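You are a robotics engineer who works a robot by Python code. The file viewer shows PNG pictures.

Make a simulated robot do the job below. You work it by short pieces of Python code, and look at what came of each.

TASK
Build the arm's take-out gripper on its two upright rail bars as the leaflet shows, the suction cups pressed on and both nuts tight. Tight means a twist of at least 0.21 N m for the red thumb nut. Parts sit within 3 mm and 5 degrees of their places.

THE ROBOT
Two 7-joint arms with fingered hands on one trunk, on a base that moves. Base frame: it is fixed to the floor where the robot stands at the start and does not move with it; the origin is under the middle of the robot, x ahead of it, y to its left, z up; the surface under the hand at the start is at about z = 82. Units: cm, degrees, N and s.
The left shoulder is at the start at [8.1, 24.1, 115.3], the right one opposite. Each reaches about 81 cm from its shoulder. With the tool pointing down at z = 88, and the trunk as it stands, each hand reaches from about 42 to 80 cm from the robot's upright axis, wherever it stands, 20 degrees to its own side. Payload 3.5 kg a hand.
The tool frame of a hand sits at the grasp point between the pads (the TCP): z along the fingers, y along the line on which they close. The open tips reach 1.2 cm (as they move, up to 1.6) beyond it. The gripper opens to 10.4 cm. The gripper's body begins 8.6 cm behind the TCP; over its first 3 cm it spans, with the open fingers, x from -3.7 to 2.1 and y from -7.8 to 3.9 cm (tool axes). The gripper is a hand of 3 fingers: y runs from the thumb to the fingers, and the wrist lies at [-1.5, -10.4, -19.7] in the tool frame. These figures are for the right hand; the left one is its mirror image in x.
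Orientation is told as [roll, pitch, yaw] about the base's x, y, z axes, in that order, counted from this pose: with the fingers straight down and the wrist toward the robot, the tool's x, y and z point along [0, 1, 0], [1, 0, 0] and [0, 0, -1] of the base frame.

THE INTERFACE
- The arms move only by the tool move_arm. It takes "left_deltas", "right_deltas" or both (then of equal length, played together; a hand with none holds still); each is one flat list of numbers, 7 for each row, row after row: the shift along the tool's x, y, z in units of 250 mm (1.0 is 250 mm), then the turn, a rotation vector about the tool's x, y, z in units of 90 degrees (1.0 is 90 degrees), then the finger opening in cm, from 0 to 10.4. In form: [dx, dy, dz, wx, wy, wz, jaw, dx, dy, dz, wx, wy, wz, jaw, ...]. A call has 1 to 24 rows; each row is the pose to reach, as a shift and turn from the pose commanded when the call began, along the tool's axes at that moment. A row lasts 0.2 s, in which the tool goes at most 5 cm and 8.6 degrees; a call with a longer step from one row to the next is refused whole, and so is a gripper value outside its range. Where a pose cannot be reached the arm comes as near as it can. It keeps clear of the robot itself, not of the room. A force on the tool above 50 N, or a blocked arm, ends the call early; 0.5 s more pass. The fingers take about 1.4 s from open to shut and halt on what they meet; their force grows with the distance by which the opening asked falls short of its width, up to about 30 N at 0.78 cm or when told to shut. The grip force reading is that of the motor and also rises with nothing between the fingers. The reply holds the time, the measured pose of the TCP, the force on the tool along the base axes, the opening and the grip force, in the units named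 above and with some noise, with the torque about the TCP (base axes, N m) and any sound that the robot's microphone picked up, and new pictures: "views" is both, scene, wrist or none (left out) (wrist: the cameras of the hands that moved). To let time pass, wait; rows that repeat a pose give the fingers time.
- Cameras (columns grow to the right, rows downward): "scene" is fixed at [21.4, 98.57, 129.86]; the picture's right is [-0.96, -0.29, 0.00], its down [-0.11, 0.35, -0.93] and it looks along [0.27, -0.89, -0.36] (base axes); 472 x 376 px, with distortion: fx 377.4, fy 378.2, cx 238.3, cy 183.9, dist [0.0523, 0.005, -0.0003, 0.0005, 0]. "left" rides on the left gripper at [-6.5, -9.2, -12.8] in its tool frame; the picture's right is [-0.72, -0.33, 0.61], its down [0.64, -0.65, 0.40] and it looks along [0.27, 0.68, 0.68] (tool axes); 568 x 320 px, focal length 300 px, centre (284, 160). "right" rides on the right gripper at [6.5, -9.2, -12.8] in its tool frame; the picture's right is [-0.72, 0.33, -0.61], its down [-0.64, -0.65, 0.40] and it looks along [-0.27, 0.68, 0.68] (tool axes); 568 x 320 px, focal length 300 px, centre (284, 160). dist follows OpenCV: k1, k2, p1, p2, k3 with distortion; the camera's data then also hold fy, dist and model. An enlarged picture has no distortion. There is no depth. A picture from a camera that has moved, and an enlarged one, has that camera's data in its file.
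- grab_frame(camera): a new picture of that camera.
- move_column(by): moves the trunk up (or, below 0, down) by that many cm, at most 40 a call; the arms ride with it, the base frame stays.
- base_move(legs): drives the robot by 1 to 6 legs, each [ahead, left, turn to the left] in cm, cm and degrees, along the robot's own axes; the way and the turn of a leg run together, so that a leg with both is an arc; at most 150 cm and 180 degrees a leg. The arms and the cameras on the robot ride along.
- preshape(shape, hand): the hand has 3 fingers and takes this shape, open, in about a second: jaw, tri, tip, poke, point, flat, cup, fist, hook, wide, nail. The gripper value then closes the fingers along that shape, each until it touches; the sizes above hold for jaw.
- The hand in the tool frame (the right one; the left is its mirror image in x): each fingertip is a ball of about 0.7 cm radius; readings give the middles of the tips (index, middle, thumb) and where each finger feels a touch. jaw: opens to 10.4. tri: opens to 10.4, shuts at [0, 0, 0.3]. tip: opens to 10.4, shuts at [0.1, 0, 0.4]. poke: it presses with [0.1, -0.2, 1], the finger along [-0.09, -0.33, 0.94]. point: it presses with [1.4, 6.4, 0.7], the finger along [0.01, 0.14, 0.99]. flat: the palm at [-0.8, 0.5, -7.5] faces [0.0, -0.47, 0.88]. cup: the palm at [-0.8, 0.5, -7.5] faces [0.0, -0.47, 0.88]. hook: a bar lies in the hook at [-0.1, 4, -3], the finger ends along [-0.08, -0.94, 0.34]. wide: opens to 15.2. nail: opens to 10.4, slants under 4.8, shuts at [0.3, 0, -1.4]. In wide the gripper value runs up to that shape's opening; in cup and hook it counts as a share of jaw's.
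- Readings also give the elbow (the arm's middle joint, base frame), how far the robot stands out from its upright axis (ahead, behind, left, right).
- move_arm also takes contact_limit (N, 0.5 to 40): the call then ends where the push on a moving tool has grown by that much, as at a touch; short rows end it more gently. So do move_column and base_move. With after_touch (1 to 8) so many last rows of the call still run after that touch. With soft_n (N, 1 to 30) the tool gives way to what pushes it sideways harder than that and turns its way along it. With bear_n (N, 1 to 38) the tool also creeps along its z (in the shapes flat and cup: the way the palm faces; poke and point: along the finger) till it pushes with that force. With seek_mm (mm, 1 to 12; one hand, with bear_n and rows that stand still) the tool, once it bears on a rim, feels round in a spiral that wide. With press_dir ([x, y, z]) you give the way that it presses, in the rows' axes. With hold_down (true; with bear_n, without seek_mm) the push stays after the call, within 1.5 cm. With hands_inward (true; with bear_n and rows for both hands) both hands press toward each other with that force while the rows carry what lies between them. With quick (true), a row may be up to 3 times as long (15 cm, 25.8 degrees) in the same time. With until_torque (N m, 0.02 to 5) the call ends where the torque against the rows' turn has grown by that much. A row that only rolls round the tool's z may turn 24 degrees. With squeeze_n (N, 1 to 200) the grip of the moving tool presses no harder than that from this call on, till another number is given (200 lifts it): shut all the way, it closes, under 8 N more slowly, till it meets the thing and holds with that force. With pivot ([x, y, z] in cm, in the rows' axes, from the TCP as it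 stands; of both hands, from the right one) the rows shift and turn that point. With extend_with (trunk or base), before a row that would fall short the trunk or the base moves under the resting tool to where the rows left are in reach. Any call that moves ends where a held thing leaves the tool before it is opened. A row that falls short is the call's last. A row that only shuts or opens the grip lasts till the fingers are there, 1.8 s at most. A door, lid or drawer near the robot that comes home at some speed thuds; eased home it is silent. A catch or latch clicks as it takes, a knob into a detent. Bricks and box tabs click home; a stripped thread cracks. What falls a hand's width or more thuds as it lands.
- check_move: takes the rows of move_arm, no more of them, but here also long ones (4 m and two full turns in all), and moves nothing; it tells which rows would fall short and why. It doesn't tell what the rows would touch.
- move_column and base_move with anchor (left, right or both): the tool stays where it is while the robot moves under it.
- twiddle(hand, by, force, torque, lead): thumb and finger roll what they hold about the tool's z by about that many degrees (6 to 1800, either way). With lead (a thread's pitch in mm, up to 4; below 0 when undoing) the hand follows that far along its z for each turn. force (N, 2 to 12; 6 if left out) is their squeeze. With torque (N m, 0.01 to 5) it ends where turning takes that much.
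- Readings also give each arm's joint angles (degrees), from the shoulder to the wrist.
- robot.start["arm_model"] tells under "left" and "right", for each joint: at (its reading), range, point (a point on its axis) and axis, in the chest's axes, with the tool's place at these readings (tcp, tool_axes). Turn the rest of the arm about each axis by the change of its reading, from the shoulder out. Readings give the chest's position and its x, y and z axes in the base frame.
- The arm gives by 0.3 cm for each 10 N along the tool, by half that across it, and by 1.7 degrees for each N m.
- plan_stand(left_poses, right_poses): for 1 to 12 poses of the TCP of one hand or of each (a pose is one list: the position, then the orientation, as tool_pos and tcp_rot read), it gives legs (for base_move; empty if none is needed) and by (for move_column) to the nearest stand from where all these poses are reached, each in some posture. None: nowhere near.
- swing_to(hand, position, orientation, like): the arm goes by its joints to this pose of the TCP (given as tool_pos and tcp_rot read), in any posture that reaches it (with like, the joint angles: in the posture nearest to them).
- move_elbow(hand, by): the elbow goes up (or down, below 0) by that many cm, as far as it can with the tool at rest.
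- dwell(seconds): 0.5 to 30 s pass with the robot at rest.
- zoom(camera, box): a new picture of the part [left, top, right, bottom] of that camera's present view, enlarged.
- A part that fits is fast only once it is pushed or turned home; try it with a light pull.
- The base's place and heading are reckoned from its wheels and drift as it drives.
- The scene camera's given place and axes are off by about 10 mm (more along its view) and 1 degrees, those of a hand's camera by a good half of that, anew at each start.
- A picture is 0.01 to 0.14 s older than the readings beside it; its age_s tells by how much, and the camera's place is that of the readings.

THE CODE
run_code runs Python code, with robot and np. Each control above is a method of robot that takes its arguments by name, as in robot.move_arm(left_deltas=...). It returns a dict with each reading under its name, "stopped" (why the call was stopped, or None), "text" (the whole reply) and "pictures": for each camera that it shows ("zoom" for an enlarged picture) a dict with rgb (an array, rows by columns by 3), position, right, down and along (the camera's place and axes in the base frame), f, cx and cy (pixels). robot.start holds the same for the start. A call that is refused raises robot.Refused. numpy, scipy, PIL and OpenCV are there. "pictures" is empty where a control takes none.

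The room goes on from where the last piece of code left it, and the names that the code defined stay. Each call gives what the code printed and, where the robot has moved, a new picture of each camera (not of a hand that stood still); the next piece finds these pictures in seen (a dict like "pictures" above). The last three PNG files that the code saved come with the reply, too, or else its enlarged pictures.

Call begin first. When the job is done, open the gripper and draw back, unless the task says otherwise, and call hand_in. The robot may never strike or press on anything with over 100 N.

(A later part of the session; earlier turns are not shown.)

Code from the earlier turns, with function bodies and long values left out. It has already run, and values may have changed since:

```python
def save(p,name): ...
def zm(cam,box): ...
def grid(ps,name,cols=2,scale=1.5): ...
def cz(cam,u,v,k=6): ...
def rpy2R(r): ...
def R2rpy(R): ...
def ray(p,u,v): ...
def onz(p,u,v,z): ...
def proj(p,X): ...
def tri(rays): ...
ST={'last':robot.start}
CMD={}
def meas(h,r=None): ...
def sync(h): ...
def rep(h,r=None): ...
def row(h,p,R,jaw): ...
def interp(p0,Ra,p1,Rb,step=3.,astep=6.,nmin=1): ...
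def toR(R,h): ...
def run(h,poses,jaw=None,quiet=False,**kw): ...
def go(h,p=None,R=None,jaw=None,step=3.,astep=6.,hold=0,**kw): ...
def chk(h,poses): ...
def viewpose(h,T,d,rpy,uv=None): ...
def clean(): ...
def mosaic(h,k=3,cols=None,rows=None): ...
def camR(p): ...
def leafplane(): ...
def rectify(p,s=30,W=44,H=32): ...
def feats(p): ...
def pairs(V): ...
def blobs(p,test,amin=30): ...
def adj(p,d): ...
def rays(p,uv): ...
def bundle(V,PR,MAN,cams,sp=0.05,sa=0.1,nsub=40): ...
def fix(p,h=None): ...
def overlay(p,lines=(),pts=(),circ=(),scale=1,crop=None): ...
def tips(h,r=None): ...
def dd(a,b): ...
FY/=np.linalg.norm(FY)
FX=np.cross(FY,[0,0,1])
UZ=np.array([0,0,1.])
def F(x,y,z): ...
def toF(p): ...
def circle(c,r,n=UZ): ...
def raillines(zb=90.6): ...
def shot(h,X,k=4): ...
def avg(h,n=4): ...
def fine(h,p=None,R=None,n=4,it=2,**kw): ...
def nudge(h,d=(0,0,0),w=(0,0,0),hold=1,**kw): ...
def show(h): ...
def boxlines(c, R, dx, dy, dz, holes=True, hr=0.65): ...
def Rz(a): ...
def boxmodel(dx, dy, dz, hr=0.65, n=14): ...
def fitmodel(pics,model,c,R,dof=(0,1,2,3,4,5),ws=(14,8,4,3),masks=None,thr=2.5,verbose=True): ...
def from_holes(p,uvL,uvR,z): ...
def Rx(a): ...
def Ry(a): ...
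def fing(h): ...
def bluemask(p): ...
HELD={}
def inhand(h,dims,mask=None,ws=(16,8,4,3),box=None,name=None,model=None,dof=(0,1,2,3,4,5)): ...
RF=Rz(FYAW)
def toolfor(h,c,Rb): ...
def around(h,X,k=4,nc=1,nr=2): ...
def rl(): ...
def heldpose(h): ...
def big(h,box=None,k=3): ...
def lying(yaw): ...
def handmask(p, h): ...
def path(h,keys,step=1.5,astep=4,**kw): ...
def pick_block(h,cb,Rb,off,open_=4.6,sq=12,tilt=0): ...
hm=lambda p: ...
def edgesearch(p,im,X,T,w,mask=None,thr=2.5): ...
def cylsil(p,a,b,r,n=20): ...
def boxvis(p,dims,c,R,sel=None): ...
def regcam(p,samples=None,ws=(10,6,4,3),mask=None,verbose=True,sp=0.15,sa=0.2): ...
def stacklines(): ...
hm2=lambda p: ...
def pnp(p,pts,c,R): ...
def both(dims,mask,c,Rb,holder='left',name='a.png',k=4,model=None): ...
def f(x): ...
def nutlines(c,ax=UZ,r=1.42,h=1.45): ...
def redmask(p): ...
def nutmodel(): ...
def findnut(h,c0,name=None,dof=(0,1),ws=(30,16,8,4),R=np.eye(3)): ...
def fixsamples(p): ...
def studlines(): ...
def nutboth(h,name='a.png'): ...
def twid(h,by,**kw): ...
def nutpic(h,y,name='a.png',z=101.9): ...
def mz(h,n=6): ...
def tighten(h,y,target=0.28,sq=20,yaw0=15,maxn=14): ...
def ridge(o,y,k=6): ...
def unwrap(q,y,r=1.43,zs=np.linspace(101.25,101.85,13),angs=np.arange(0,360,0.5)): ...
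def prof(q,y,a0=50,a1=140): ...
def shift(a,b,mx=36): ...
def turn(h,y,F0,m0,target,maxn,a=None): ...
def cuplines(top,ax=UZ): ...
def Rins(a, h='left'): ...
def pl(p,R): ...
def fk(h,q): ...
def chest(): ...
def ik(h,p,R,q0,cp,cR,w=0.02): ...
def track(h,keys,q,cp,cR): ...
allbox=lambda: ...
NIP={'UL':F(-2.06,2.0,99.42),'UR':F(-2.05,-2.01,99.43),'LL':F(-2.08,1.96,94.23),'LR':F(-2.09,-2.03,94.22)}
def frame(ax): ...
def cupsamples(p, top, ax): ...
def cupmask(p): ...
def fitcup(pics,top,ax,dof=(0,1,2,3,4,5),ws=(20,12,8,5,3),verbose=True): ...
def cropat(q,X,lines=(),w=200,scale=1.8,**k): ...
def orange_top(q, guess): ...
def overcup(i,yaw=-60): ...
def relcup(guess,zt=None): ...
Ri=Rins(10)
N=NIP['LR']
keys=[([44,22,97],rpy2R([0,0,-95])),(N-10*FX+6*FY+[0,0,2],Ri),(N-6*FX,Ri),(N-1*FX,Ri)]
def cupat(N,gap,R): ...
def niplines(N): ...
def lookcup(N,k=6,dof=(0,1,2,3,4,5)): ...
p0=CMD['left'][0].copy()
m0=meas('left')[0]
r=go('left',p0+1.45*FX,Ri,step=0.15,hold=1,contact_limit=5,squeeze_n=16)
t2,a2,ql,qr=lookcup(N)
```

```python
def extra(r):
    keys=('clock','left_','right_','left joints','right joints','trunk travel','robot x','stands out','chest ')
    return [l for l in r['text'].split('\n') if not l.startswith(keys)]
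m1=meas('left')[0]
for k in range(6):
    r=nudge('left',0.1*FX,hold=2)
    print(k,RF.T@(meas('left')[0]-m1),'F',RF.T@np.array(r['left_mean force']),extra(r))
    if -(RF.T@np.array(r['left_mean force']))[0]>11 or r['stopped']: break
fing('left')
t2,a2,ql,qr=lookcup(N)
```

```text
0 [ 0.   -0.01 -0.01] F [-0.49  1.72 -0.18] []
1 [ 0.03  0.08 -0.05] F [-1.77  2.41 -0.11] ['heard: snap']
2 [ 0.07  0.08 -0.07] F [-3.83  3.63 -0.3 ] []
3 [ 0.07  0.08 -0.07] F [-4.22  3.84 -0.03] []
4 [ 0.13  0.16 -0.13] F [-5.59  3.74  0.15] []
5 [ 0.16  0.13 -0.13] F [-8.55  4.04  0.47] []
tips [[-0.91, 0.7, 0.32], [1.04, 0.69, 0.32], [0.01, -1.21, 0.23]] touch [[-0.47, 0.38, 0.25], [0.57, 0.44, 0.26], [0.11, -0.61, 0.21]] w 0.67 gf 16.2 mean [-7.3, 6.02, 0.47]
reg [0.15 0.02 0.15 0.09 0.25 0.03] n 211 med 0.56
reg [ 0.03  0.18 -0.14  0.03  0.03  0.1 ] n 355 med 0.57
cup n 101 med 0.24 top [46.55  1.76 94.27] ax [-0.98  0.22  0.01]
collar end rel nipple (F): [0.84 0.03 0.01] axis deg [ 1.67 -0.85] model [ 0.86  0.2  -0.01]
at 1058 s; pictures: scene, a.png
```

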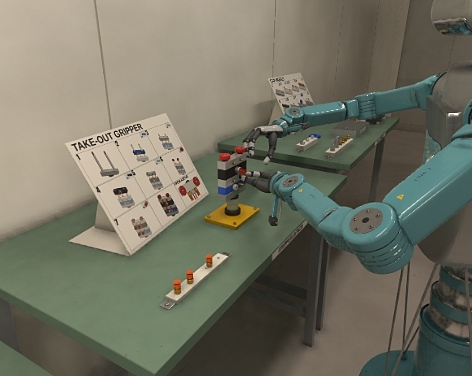

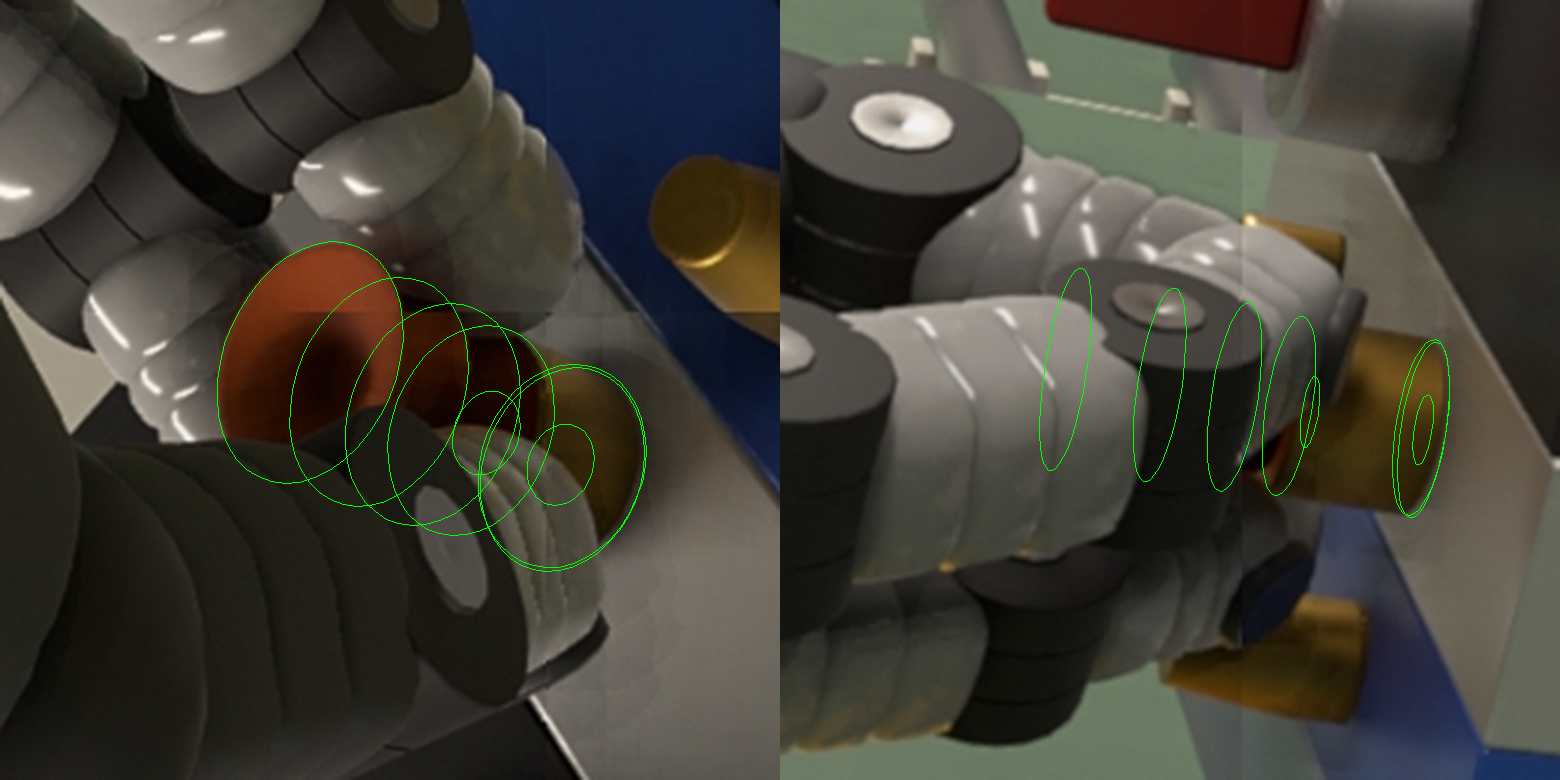

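```python
def pulltest(maxn=12,lim=1.8):
    m1=meas('left')[0]
    for k in range(maxn):
        f=RF.T@np.array(ST['last'].get('left_mean force') or ST['last']['left_contact_force'])
        d=0.15 if f[0]<-5 else 0.07
        r=nudge('left',-d*FX+np.clip(f[1]*0.008,-.04,.04)*FY+np.clip(f[2]*0.008,-.04,.04)*UZ,hold=2)
        f=RF.T@np.array(r['left_mean force'])
        print(k,RF.T@(meas('left')[0]-m1),'F',f,extra(r))
        if f[0]>lim or r['stopped']: return f
pulltest()
t2,a2,ql,qr=lookcup(N)
```

```text
0 [-0.01  0.01  0.01] F [-6.53  3.93 -1.15] []
1 [-0.03  0.02  0.02] F [-3.86  2.57 -1.59] []
2 [-0.08  0.03  0.02] F [-0.95  1.12 -0.1 ] []
3 [-0.1  -0.16  0.12] F [-0.96 -0.04  1.45] []
4 [-0.13 -0.07  0.06] F [ 0.42  0.37 -0.57] []
5 [-0.11 -0.06  0.08] F [ 1.73  1.36 -2.53] []
6 [-0.12 -0.05  0.09] F [ 2.84  1.73 -2.69] []
reg [0.09 0.03 0.19 0.09 0.23 0.17] n 221 med 0.53
reg [ 0.14  0.16 -0.1  -0.04 -0.12  0.08] n 350 med 0.53
cup n 99 med 0.37 top [46.55  1.8  94.24] ax [-0.97  0.24  0.  ]
collar end rel nipple (F): [0.82 0.   0.01] axis deg [ 0.21 -0.2 ] model [0.74 0.15 0.07]
at 1064 s; pictures: scene, a.png
```

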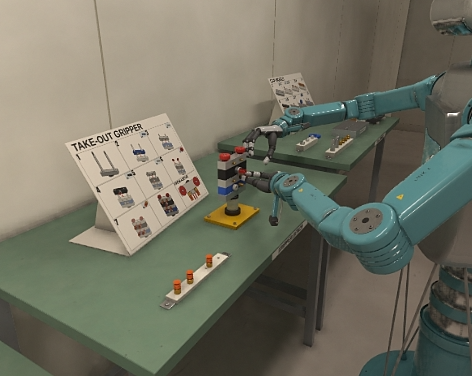

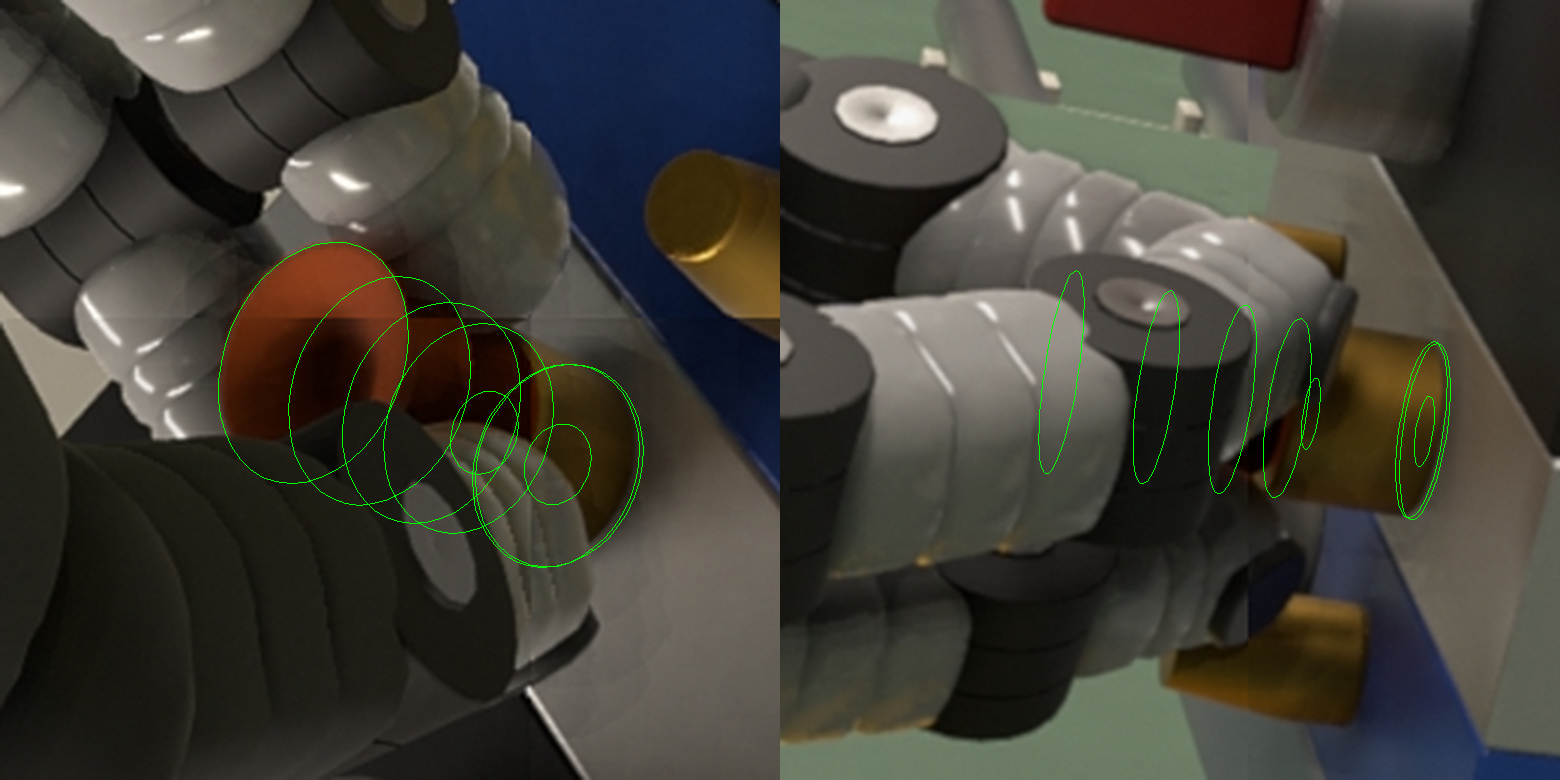

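```python
nudge('left',0.1*FX)
r=go('left',jaw=2.0,hold=2);fing('left');print(extra(r))
sync('left')
r=go('left',CMD['left'][0]-2.2*FX,Ri,step=0.4,contact_limit=3);print(extra(r))
if not r['stopped']:
    r=go('left',N-7*FX,Ri,step=1.5,hold=1)
qr=regcam(around('right',N+[0,0,2],4,2,2))
ql=regcam(around('left',N+0.3*FX,3,2,2))
grid([ql,qr],'a.png',2,0.8)
```

```text
left pos [46.97, 1.86, 94.32] rot [90.0, 10.0, -104.5] F [0.7, 0.3, -0.2] M [-0.02, 0.0, -0.01] w 2.0 gf 0.0 stop None
tips [[-0.82, 1.69, 0.39], [0.92, 1.67, 0.45], [0.01, -1.78, 0.35]] touch None w 2.0 gf 0.0 mean [0.93, 0.29, -0.2]
[]
left pos [44.85, 2.36, 94.35] rot [90.0, 10.1, -104.1] F [0.1, 0.1, 0.2] M [-0.01, -0.01, -0.01] w 2.0 gf 0.0 stop None
[]
left pos [41.49, 3.04, 94.35] rot [90.0, 10.2, -104.0] F [0.8, 0.1, -0.3] M [0.01, 0.03, -0.01] w 2.0 gf 0.0 stop None
reg [ 0.08  0.13 -0.13 -0.02 -0.05  0.04] n 361 med 0.58
reg [ 0.05 -0.    0.27  0.13  0.13  0.09] n 229 med 0.59
at 1069 s; pictures: scene, left, a.png
```

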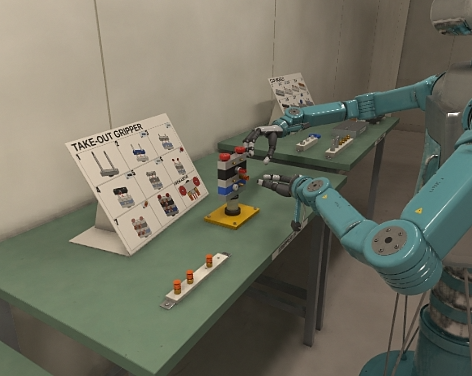

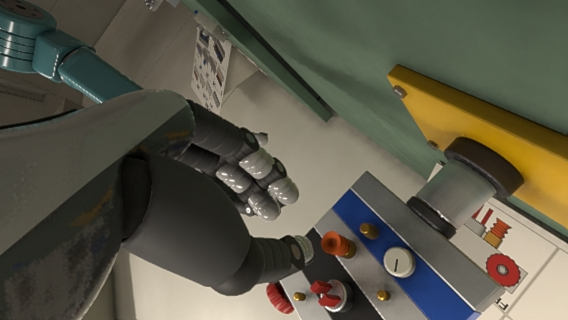

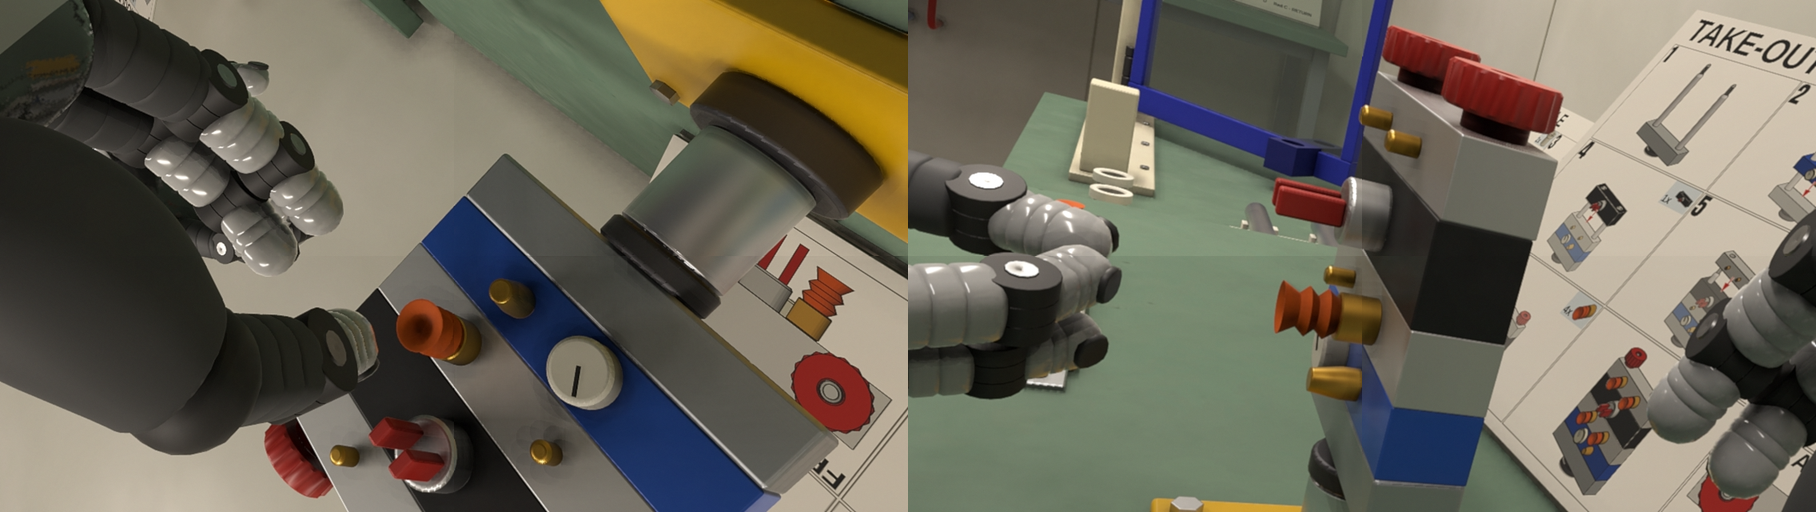

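```python
r=path('left',[keys[1],keys[0]],step=2.5,astep=6)
t1,q=overcup(3)
im=cropat(q,t1-[0,0,1.3],cuplines(t1),w=280,scale=1.5)
grid([im],'a.png',1,1)
```

```text
left pos [43.88, 21.9, 97.13] rot [-0.1, 0.0, -94.7] F [0.1, 0.8, 0.6] M [0.04, 0.01, -0.01] w 2.0 gf 0.0 stop None
fine err [-0.08  0.03 -0.1 ] [0.12 0.19 0.1 ] sd [0. 0. 0.] F [ 0.3  0.7 -0.6]
cup n 105 med 0.45 top [47.53 30.93 85.46] ax [0. 0. 1.]
rel [0.13 0.28 2.18] cam tool [47.29 31.11 87.64] meas [47.4  30.99 87.56]
cup n 107 med 0.53 top [47.43 30.97 85.61] ax [0. 0. 1.]
rel free z [0.06 0.19 2.03]
at 1078 s; pictures: scene, left, a.png
```

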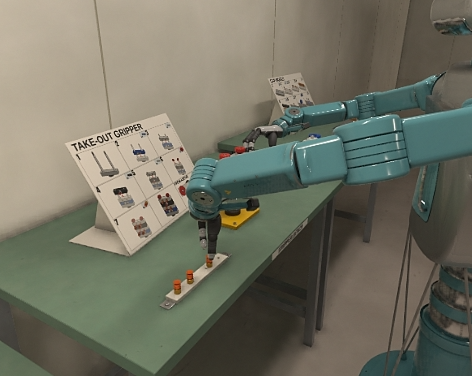

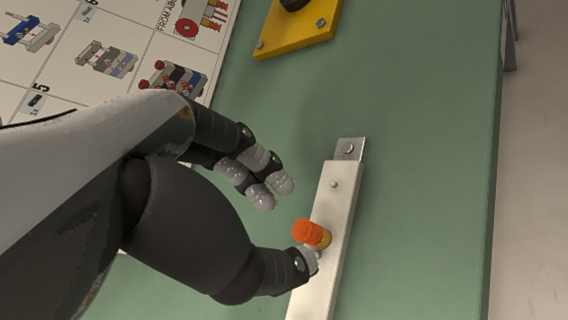

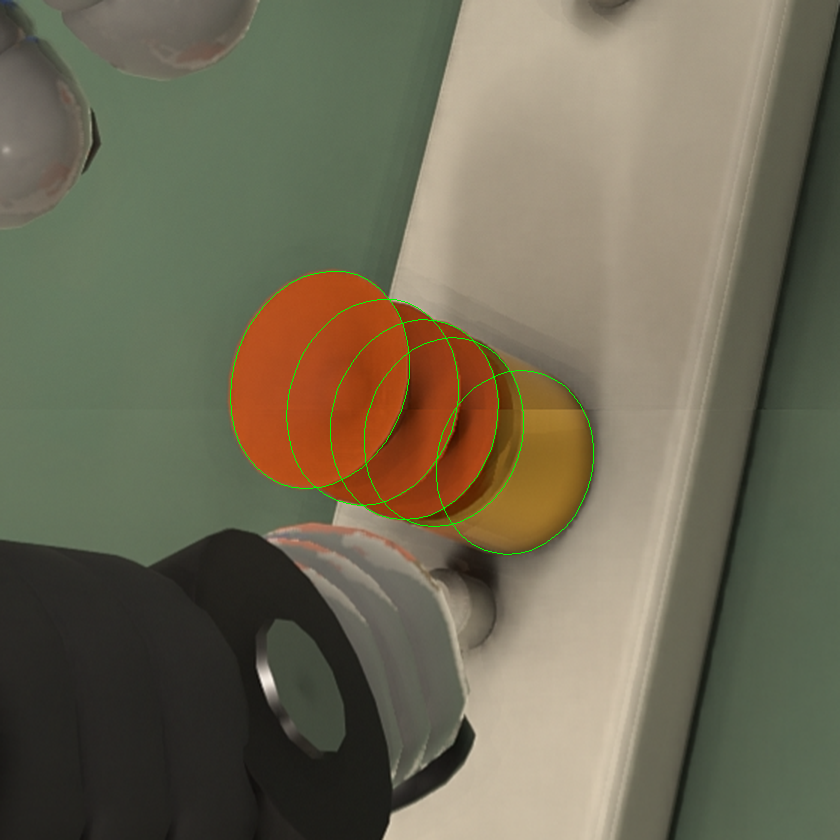

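```python
def lowercup(t1,q):
    t,R=q['tool'];rel=R.T@(t1-t);Rg=CMD['left'][1]
    p=CMD['left'][0]+Rg@[rel[0]-0.03,rel[1]-0.17,0];p[2]=84.95
    r=go('left',p,Rg,step=0.5,hold=1,contact_limit=2.5)
    if r['stopped']: return None
    go('left',jaw=2.4,hold=2,quiet=True)
    for i in range(3):
        a,b,q,t1=relcup(t1)
        e=(a+b)/2-[0,0.13,-0.53]
        if np.linalg.norm(e[:2])<0.09 and abs(e[2])<0.13: break
        if i<2: nudge('left',Rg@e)
    grid([cropat(q,t1-[0,0,1.3],cuplines(t1),w=280,scale=1.4)],'a.png',1,1)
    return t1
t1=lowercup(t1,q)
```

```text
left pos [47.53, 31.03, 84.83] rot [-0.1, 0.2, -59.9] F [-0.3, -0.7, 0.1] M [0.0, 0.05, -0.01] w 3.41 gf 0.1 stop None
rel [-0.03  0.17 -0.6 ] free [-0.09  0.1  -0.7 ] tips [[-0.91, 1.89, 0.42], [0.88, 1.95, 0.46], [-0.01, -1.97, 0.31]]
at 1081 s; pictures: scene, left, a.png
```

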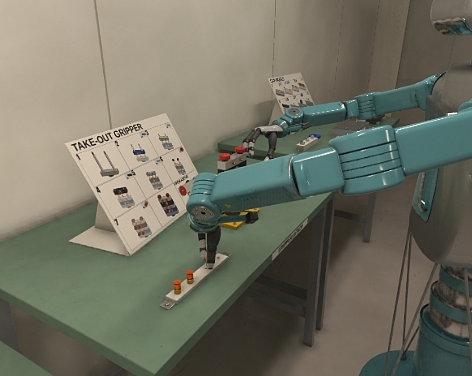

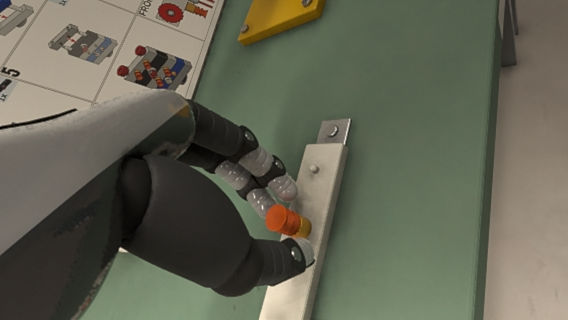

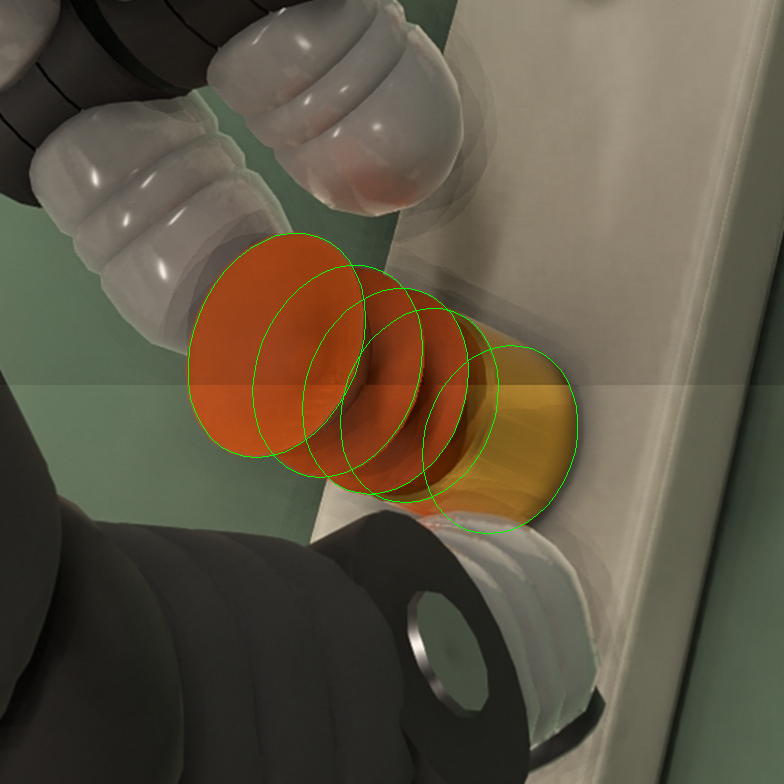

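```python
def takecup(t1):
    t,R=meas('left');rel0=R.T@(t1-t)
    r=go('left',jaw=0,squeeze_n=6,hold=3,quiet=True);fing('left')
    r=go('left',jaw=0,squeeze_n=12,hold=2,quiet=True);fing('left')
    if not r.get('left_touch') or len(r['left_touch'])<3: print('touch?');return
    p,R=CMD['left']
    r=go('left',p+[0,0,1.5],step=0.3,hold=1)
    if not r['stopped']: r=go('left',p+[0,0,7],step=0.8,hold=1);fing('left')
    t,R=meas('left');g=t+R@[0.0,0.12,rel0[2]]
    q=around('left',g-[0,0,1.3],6,1,2)
    t2,ax2=fitcup([q],g,UZ,dof=(0,1,3,4),ws=(12,8,5,3))
    t,R=q['tool'];HELD['cup']=(R.T@(t2-t),R.T@ax2);print(HELD['cup'])
    grid([cropat(q,t2-[0,0,1.3],cuplines(t2,ax2),w=280,scale=1.4)],'a.png',1,1)
takecup(t1)
N=NIP['LL']
for a in (30,45,55,70):
    Ri=Rins(a);keys=[([44,22,97],rpy2R([0,0,-95])),(N-10*FX+4*FY+[0,0,2],Ri),(N-6*FX,Ri),(N-1*FX,Ri)]
    print(a,chk('left',keys))
```

```text
tips [[-0.94, 0.83, 0.46], [0.79, 0.92, 0.42], [-0.03, -1.28, 0.24]] touch [[-0.46, 0.46, 0.37], [0.47, 0.43, 0.28], [-0.08, -0.64, 0.2]] w 0.85 gf 4.7 mean [-0.03, -0.17, 0.02]
tips [[-0.82, 0.85, 0.39], [0.95, 0.81, 0.43], [-0.05, -1.16, 0.27]] touch [[-0.49, 0.45, 0.37], [0.44, 0.44, 0.3], [0.02, -0.74, 0.36]] w 0.55 gf 11.0 mean [-0.27, 0.27, 0.09]
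left pos [47.61, 31.15, 86.38] rot [-0.1, 0.2, -59.9] F [-0.5, 0.2, -0.1] M [-0.01, -0.03, 0.0] w 0.55 gf 12.3 stop None
left pos [47.47, 31.15, 91.8] rot [-0.1, 0.2, -59.9] F [0.2, 0.4, -0.2] M [0.01, 0.02, 0.0] w 0.55 gf 12.2 stop None
tips [[-0.77, 0.82, 0.4], [0.96, 0.71, 0.37], [-0.05, -1.16, 0.27]] touch [[-0.51, 0.54, 0.4], [0.6, 0.38, 0.28], [0.03, -0.72, 0.31]] w 0.55 gf 12.2 mean None
cup n 64 med 0.09 top [47.64 31.06 92.49] ax [ 0.01 -0.02  1.  ]
(array([ 0.01,  0.13, -0.69]), array([-0.  ,  0.02, -1.  ]))
30 every row is in reach
left fingertips at the last pose, as now bent (base frame): [[48.6, 5.3, 93.0], [48.4, 4.5, 94.6], [48.9, 6.6, 94.7]]
45 every row is in reach
left fingertips at the last pose, as now bent (base frame): [[48.7, 5.6, 93.0], [48.4, 4.4, 94.3], [48.8, 6.4, 94.9]]
55 every row is in reach
left fingertips at the last pose, as now bent (base frame): [[48.8, 5.7, 93.0], [48.4, 4.4, 94.1], [48.8, 6.2, 95.1]]
70 every row is in reach
left fingertips at the last pose, as now bent (base frame): [[48.8, 6.0, 93.1], [48.4, 4.4, 93.8], [48.7, 6.0, 95.2]]
at 1087 s; pictures: scene, left, a.png
```

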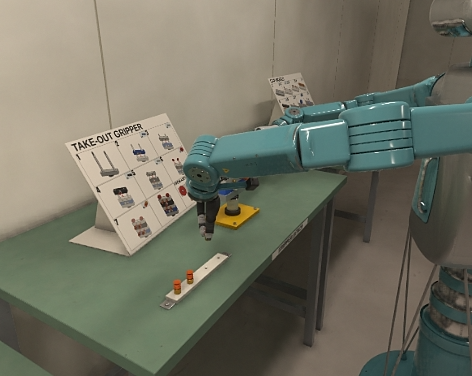

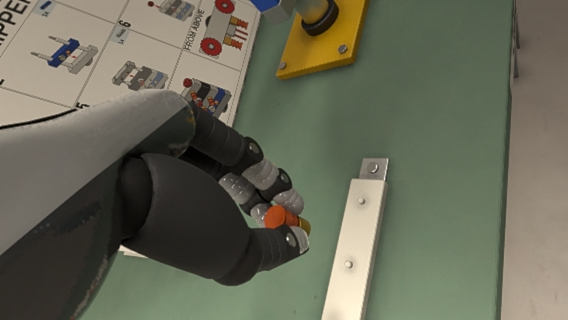

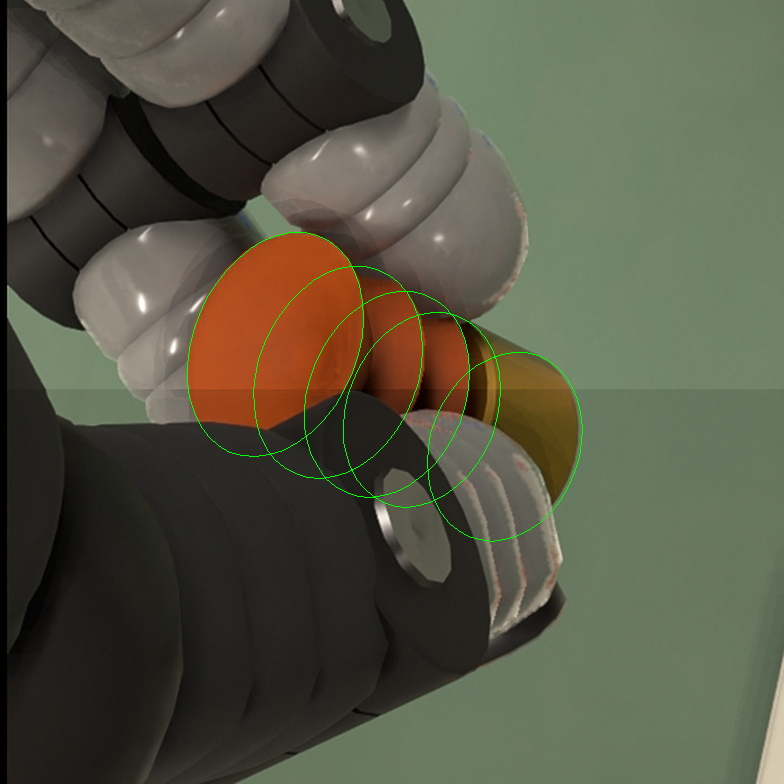

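```python
def bring(N,a):
    global Ri,keys
    Ri=Rins(a);keys=[([44,22,97],rpy2R([0,0,-95])),(N-10*FX+4*FY+[0,0,2],Ri)]
    r=path('left',keys,step=2,astep=5)
    if r['stopped']: return
    r=go('left',cupat(N,4,Ri),Ri,step=1.5,hold=1,quiet=True)
    r=go('left',cupat(N,0.8,Ri),Ri,step=0.7,hold=1,contact_limit=3);fing('left')
    return lookcup(N)
t2,a2,ql,qr=bring(N,55)
grid([ql,qr],'b.png',2,0.8)
```

```text
left pos [40.49, 11.73, 96.0] rot [90.3, 54.9, -103.8] F [-1.2, -0.1, -0.5] M [0.0, -0.02, 0.03] w 0.54 gf 12.5 stop None
left pos [46.82, 6.14, 94.12] rot [90.2, 54.9, -103.8] F [-0.3, 0.0, 0.1] M [0.03, 0.0, 0.01] w 0.52 gf 12.1 stop None
tips [[-0.77, 0.82, 0.4], [0.96, 0.71, 0.37], [-0.03, -1.2, 0.2]] touch [[-0.5, 0.52, 0.42], [0.56, 0.58, 0.34], [0.01, -0.7, 0.3]] w 0.52 gf 12.1 mean None
reg [-0.08 -0.11  0.   -0.01 -0.05 -0.05] n 241 med 0.33
reg [ 0.16  0.14 -0.11 -0.1  -0.17  0.14] n 364 med 0.5
cup n 111 med 0.73 top [46.13  6.2  93.92] ax [-0.94  0.33 -0.09]
collar end rel nipple (F): [-0.7  -0.07 -0.07] axis deg [-5.1   5.34] model [-0.68  0.24 -0.16]
at 1097 s; pictures: scene, left, a.png, b.png
```

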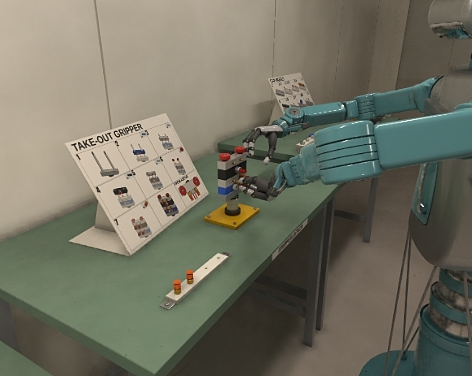

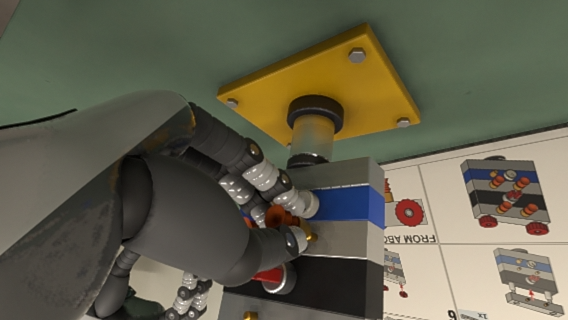

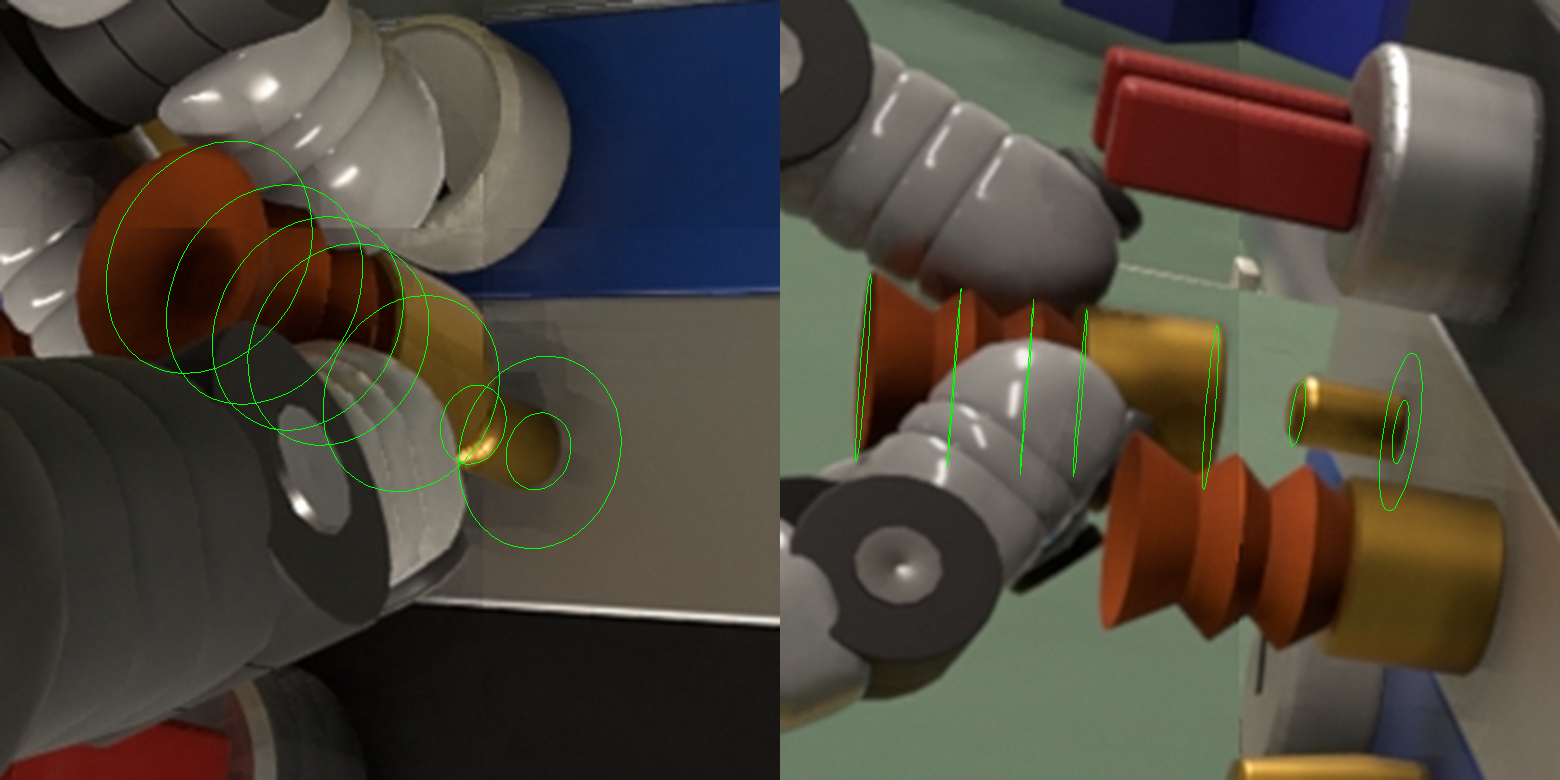

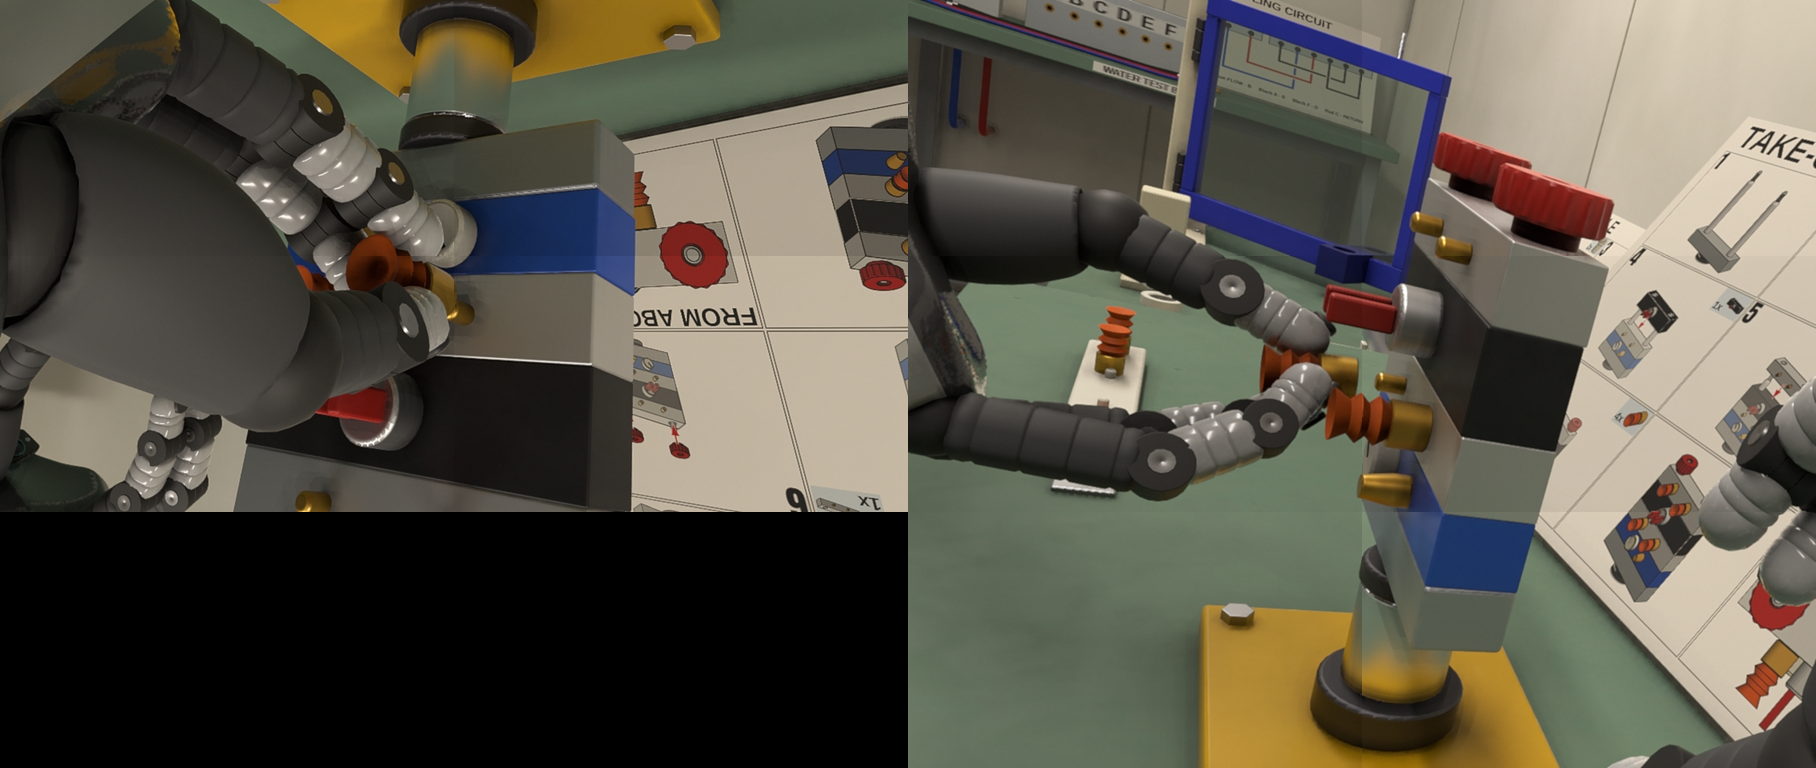

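```python
def camtool(q,h='left'):
    # tool pose implied by a (registered) picture
    return None
def lookcup(N,dof=(0,1,2,3,4,5),name='a.png'):
    q0=around('left',N+0.3*FX,3,2,2);ql=regcam(q0);qr=regcam(around('right',N-0.5*FX,4,2,3))
    t,R=q0['tool'];g=t+R@HELD['cup'][0];ax=R@HELD['cup'][1]
    D=camR(ql)@camR(q0).T
    g=ql['position']+D@(g-q0['position']);ax=D@ax
    t2,a2=fitcup([ql,qr],g,ax,dof=(0,1,2),ws=(8,5),verbose=False)
    e1=t2-2.6*a2
    t2,a2=fitcup([ql,qr],t2,a2,dof=dof,ws=(5,3))
    e=t2-2.6*a2
    print('collar end rel nipple (F):',RF.T@(e-N),'axis deg',np.degrees(RF.T@(-a2))[1:],'| shift only',RF.T@(e1-N),'| model',RF.T@(g-2.6*ax-N),np.degrees(RF.T@(-ax))[1:])
    L=cuplines(t2,a2)+niplines(N)
    grid([cropat(ql,N-FX,L,w=130,scale=3),cropat(qr,N-FX,L,w=130,scale=3)],name,2,1)
    return t2,a2,ql,qr
t2,a2,ql,qr=lookcup(N)
```

```text
reg [-0.08 -0.11  0.01 -0.03 -0.04 -0.04] n 241 med 0.36
reg [ 0.17  0.14 -0.11 -0.11 -0.17  0.14] n 354 med 0.51
cup n 129 med 0.71 top [46.04  5.94 93.98] ax [-0.98  0.21 -0.06]
collar end rel nipple (F): [-0.7  -0.01 -0.1 ] axis deg [2.13 3.2 ] | shift only [-0.71 -0.04 -0.16] | model [-0.85  0.08 -0.11] [1.03 1.3 ]
at 1097 s; pictures: a.png
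```

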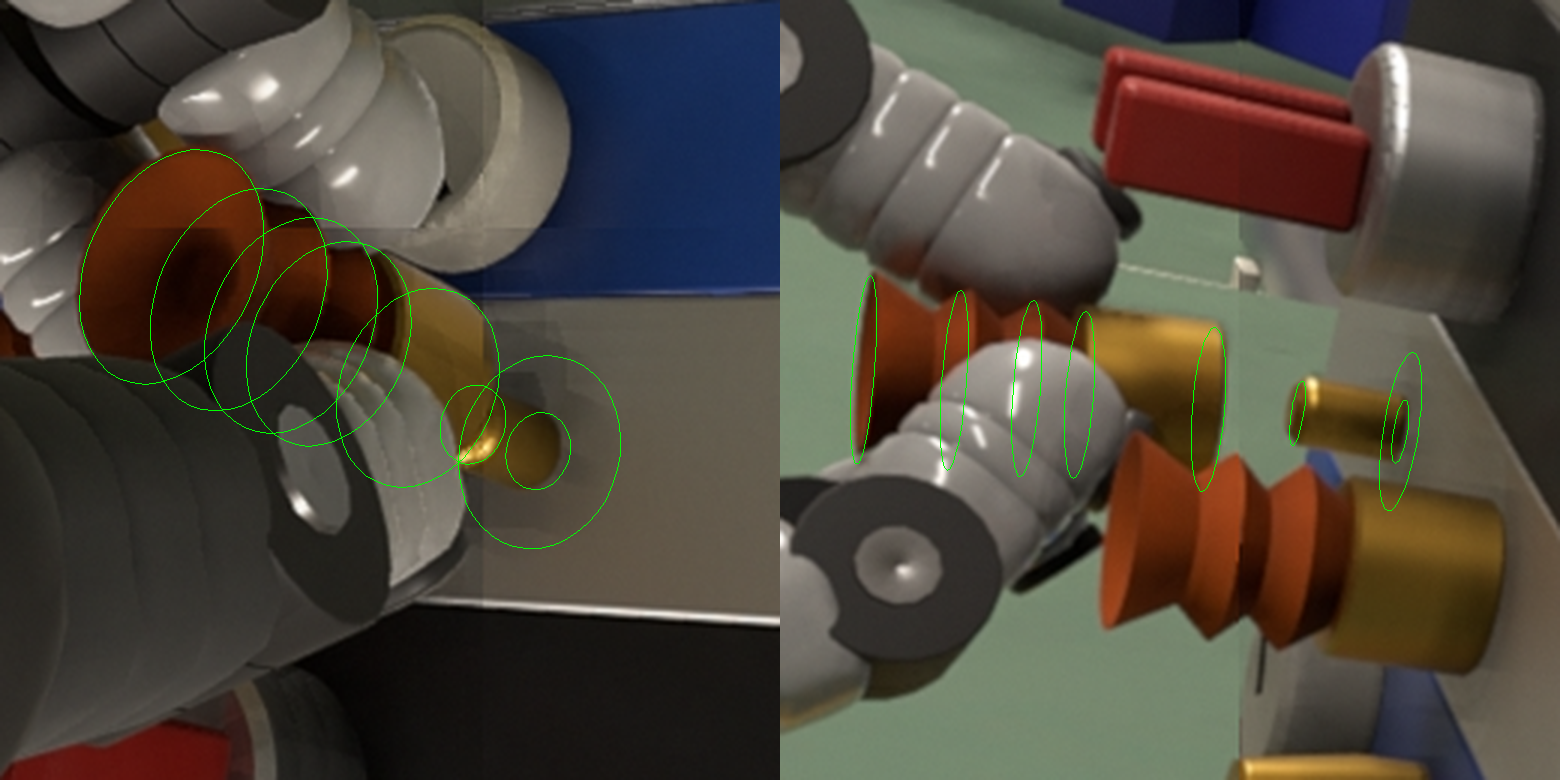

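```python
def pushon(gap,corr):
    if np.linalg.norm(corr)>0: nudge('left',corr)
    p0=CMD['left'][0].copy();m0=meas('left')[0];snap=False
    r=go('left',p0+(gap+0.7)*FX,step=0.15,hold=1,contact_limit=4,squeeze_n=16,quiet=True)
    print(RF.T@(meas('left')[0]-m0),r['stopped'],extra(r),RF.T@np.array(r['left_contact_force']))
    snap=any('snap' in l for l in extra(r))
    if r['stopped']: return snap
    for k in range(9):
        f=RF.T@np.array(ST['last'].get('left_mean force') or ST['last']['left_contact_force'])
        r=nudge('left',0.1*FX+np.clip(f[1]*0.008,-.04,.04)*FY+np.clip(f[2]*0.008,-.04,.04)*UZ,hold=2)
        f=RF.T@np.array(r['left_mean force']);snap|=any('snap' in l for l in extra(r))
        print(k,RF.T@(meas('left')[0]-m0),'F',f,extra(r))
        if -f[0]>(5 if snap else 9) or r['stopped']: break
    return snap
s=pushon(0.7,-0.03*FY+0.11*UZ);print('snap',s);fing('left')
t2,a2,ql,qr=lookcup(N)
```

```text
[ 1.21  0.01 -0.03] None [] [ 0.44 -0.1  -0.9 ]
0 [ 1.24 -0.11 -0.07] F [-1.31 -1.31 -0.07] []
1 [ 1.38 -0.01 -0.08] F [-0.94  0.01 -0.13] ['heard: snap']
2 [ 1.41 -0.02 -0.07] F [-3.68  0.04  0.74] []
3 [ 1.43 -0.03 -0.07] F [-4.37 -0.37  0.87] []
4 [ 1.43 -0.01 -0.04] F [-6.14 -0.38  0.55] []
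snap True
tips [[-0.92, 0.65, 0.4], [0.94, 0.71, 0.34], [-0.14, -1.15, 0.2]] touch [[-0.61, 0.36, 0.41], [0.58, 0.4, 0.55], [0.02, -0.7, 0.2]] w 0.52 gf 15.5 mean [-6.04, 1.14, 0.55]
reg [ 0.   -0.03  0.1   0.06 -0.23 -0.01] n 237 med 0.48
reg [ 0.18  0.14 -0.09 -0.08 -0.05  0.16] n 343 med 0.56
cup n 151 med 0.5 top [47.51  5.58 94.18] ax [-0.97  0.23 -0.03]
collar end rel nipple (F): [ 0.82 -0.05  0.03] axis deg [0.99 1.67] | shift only [ 0.82 -0.06  0.01] | model [ 0.74 -0.02  0.02] [0.61 1.05]
at 1104 s; pictures: scene, left, a.png
```

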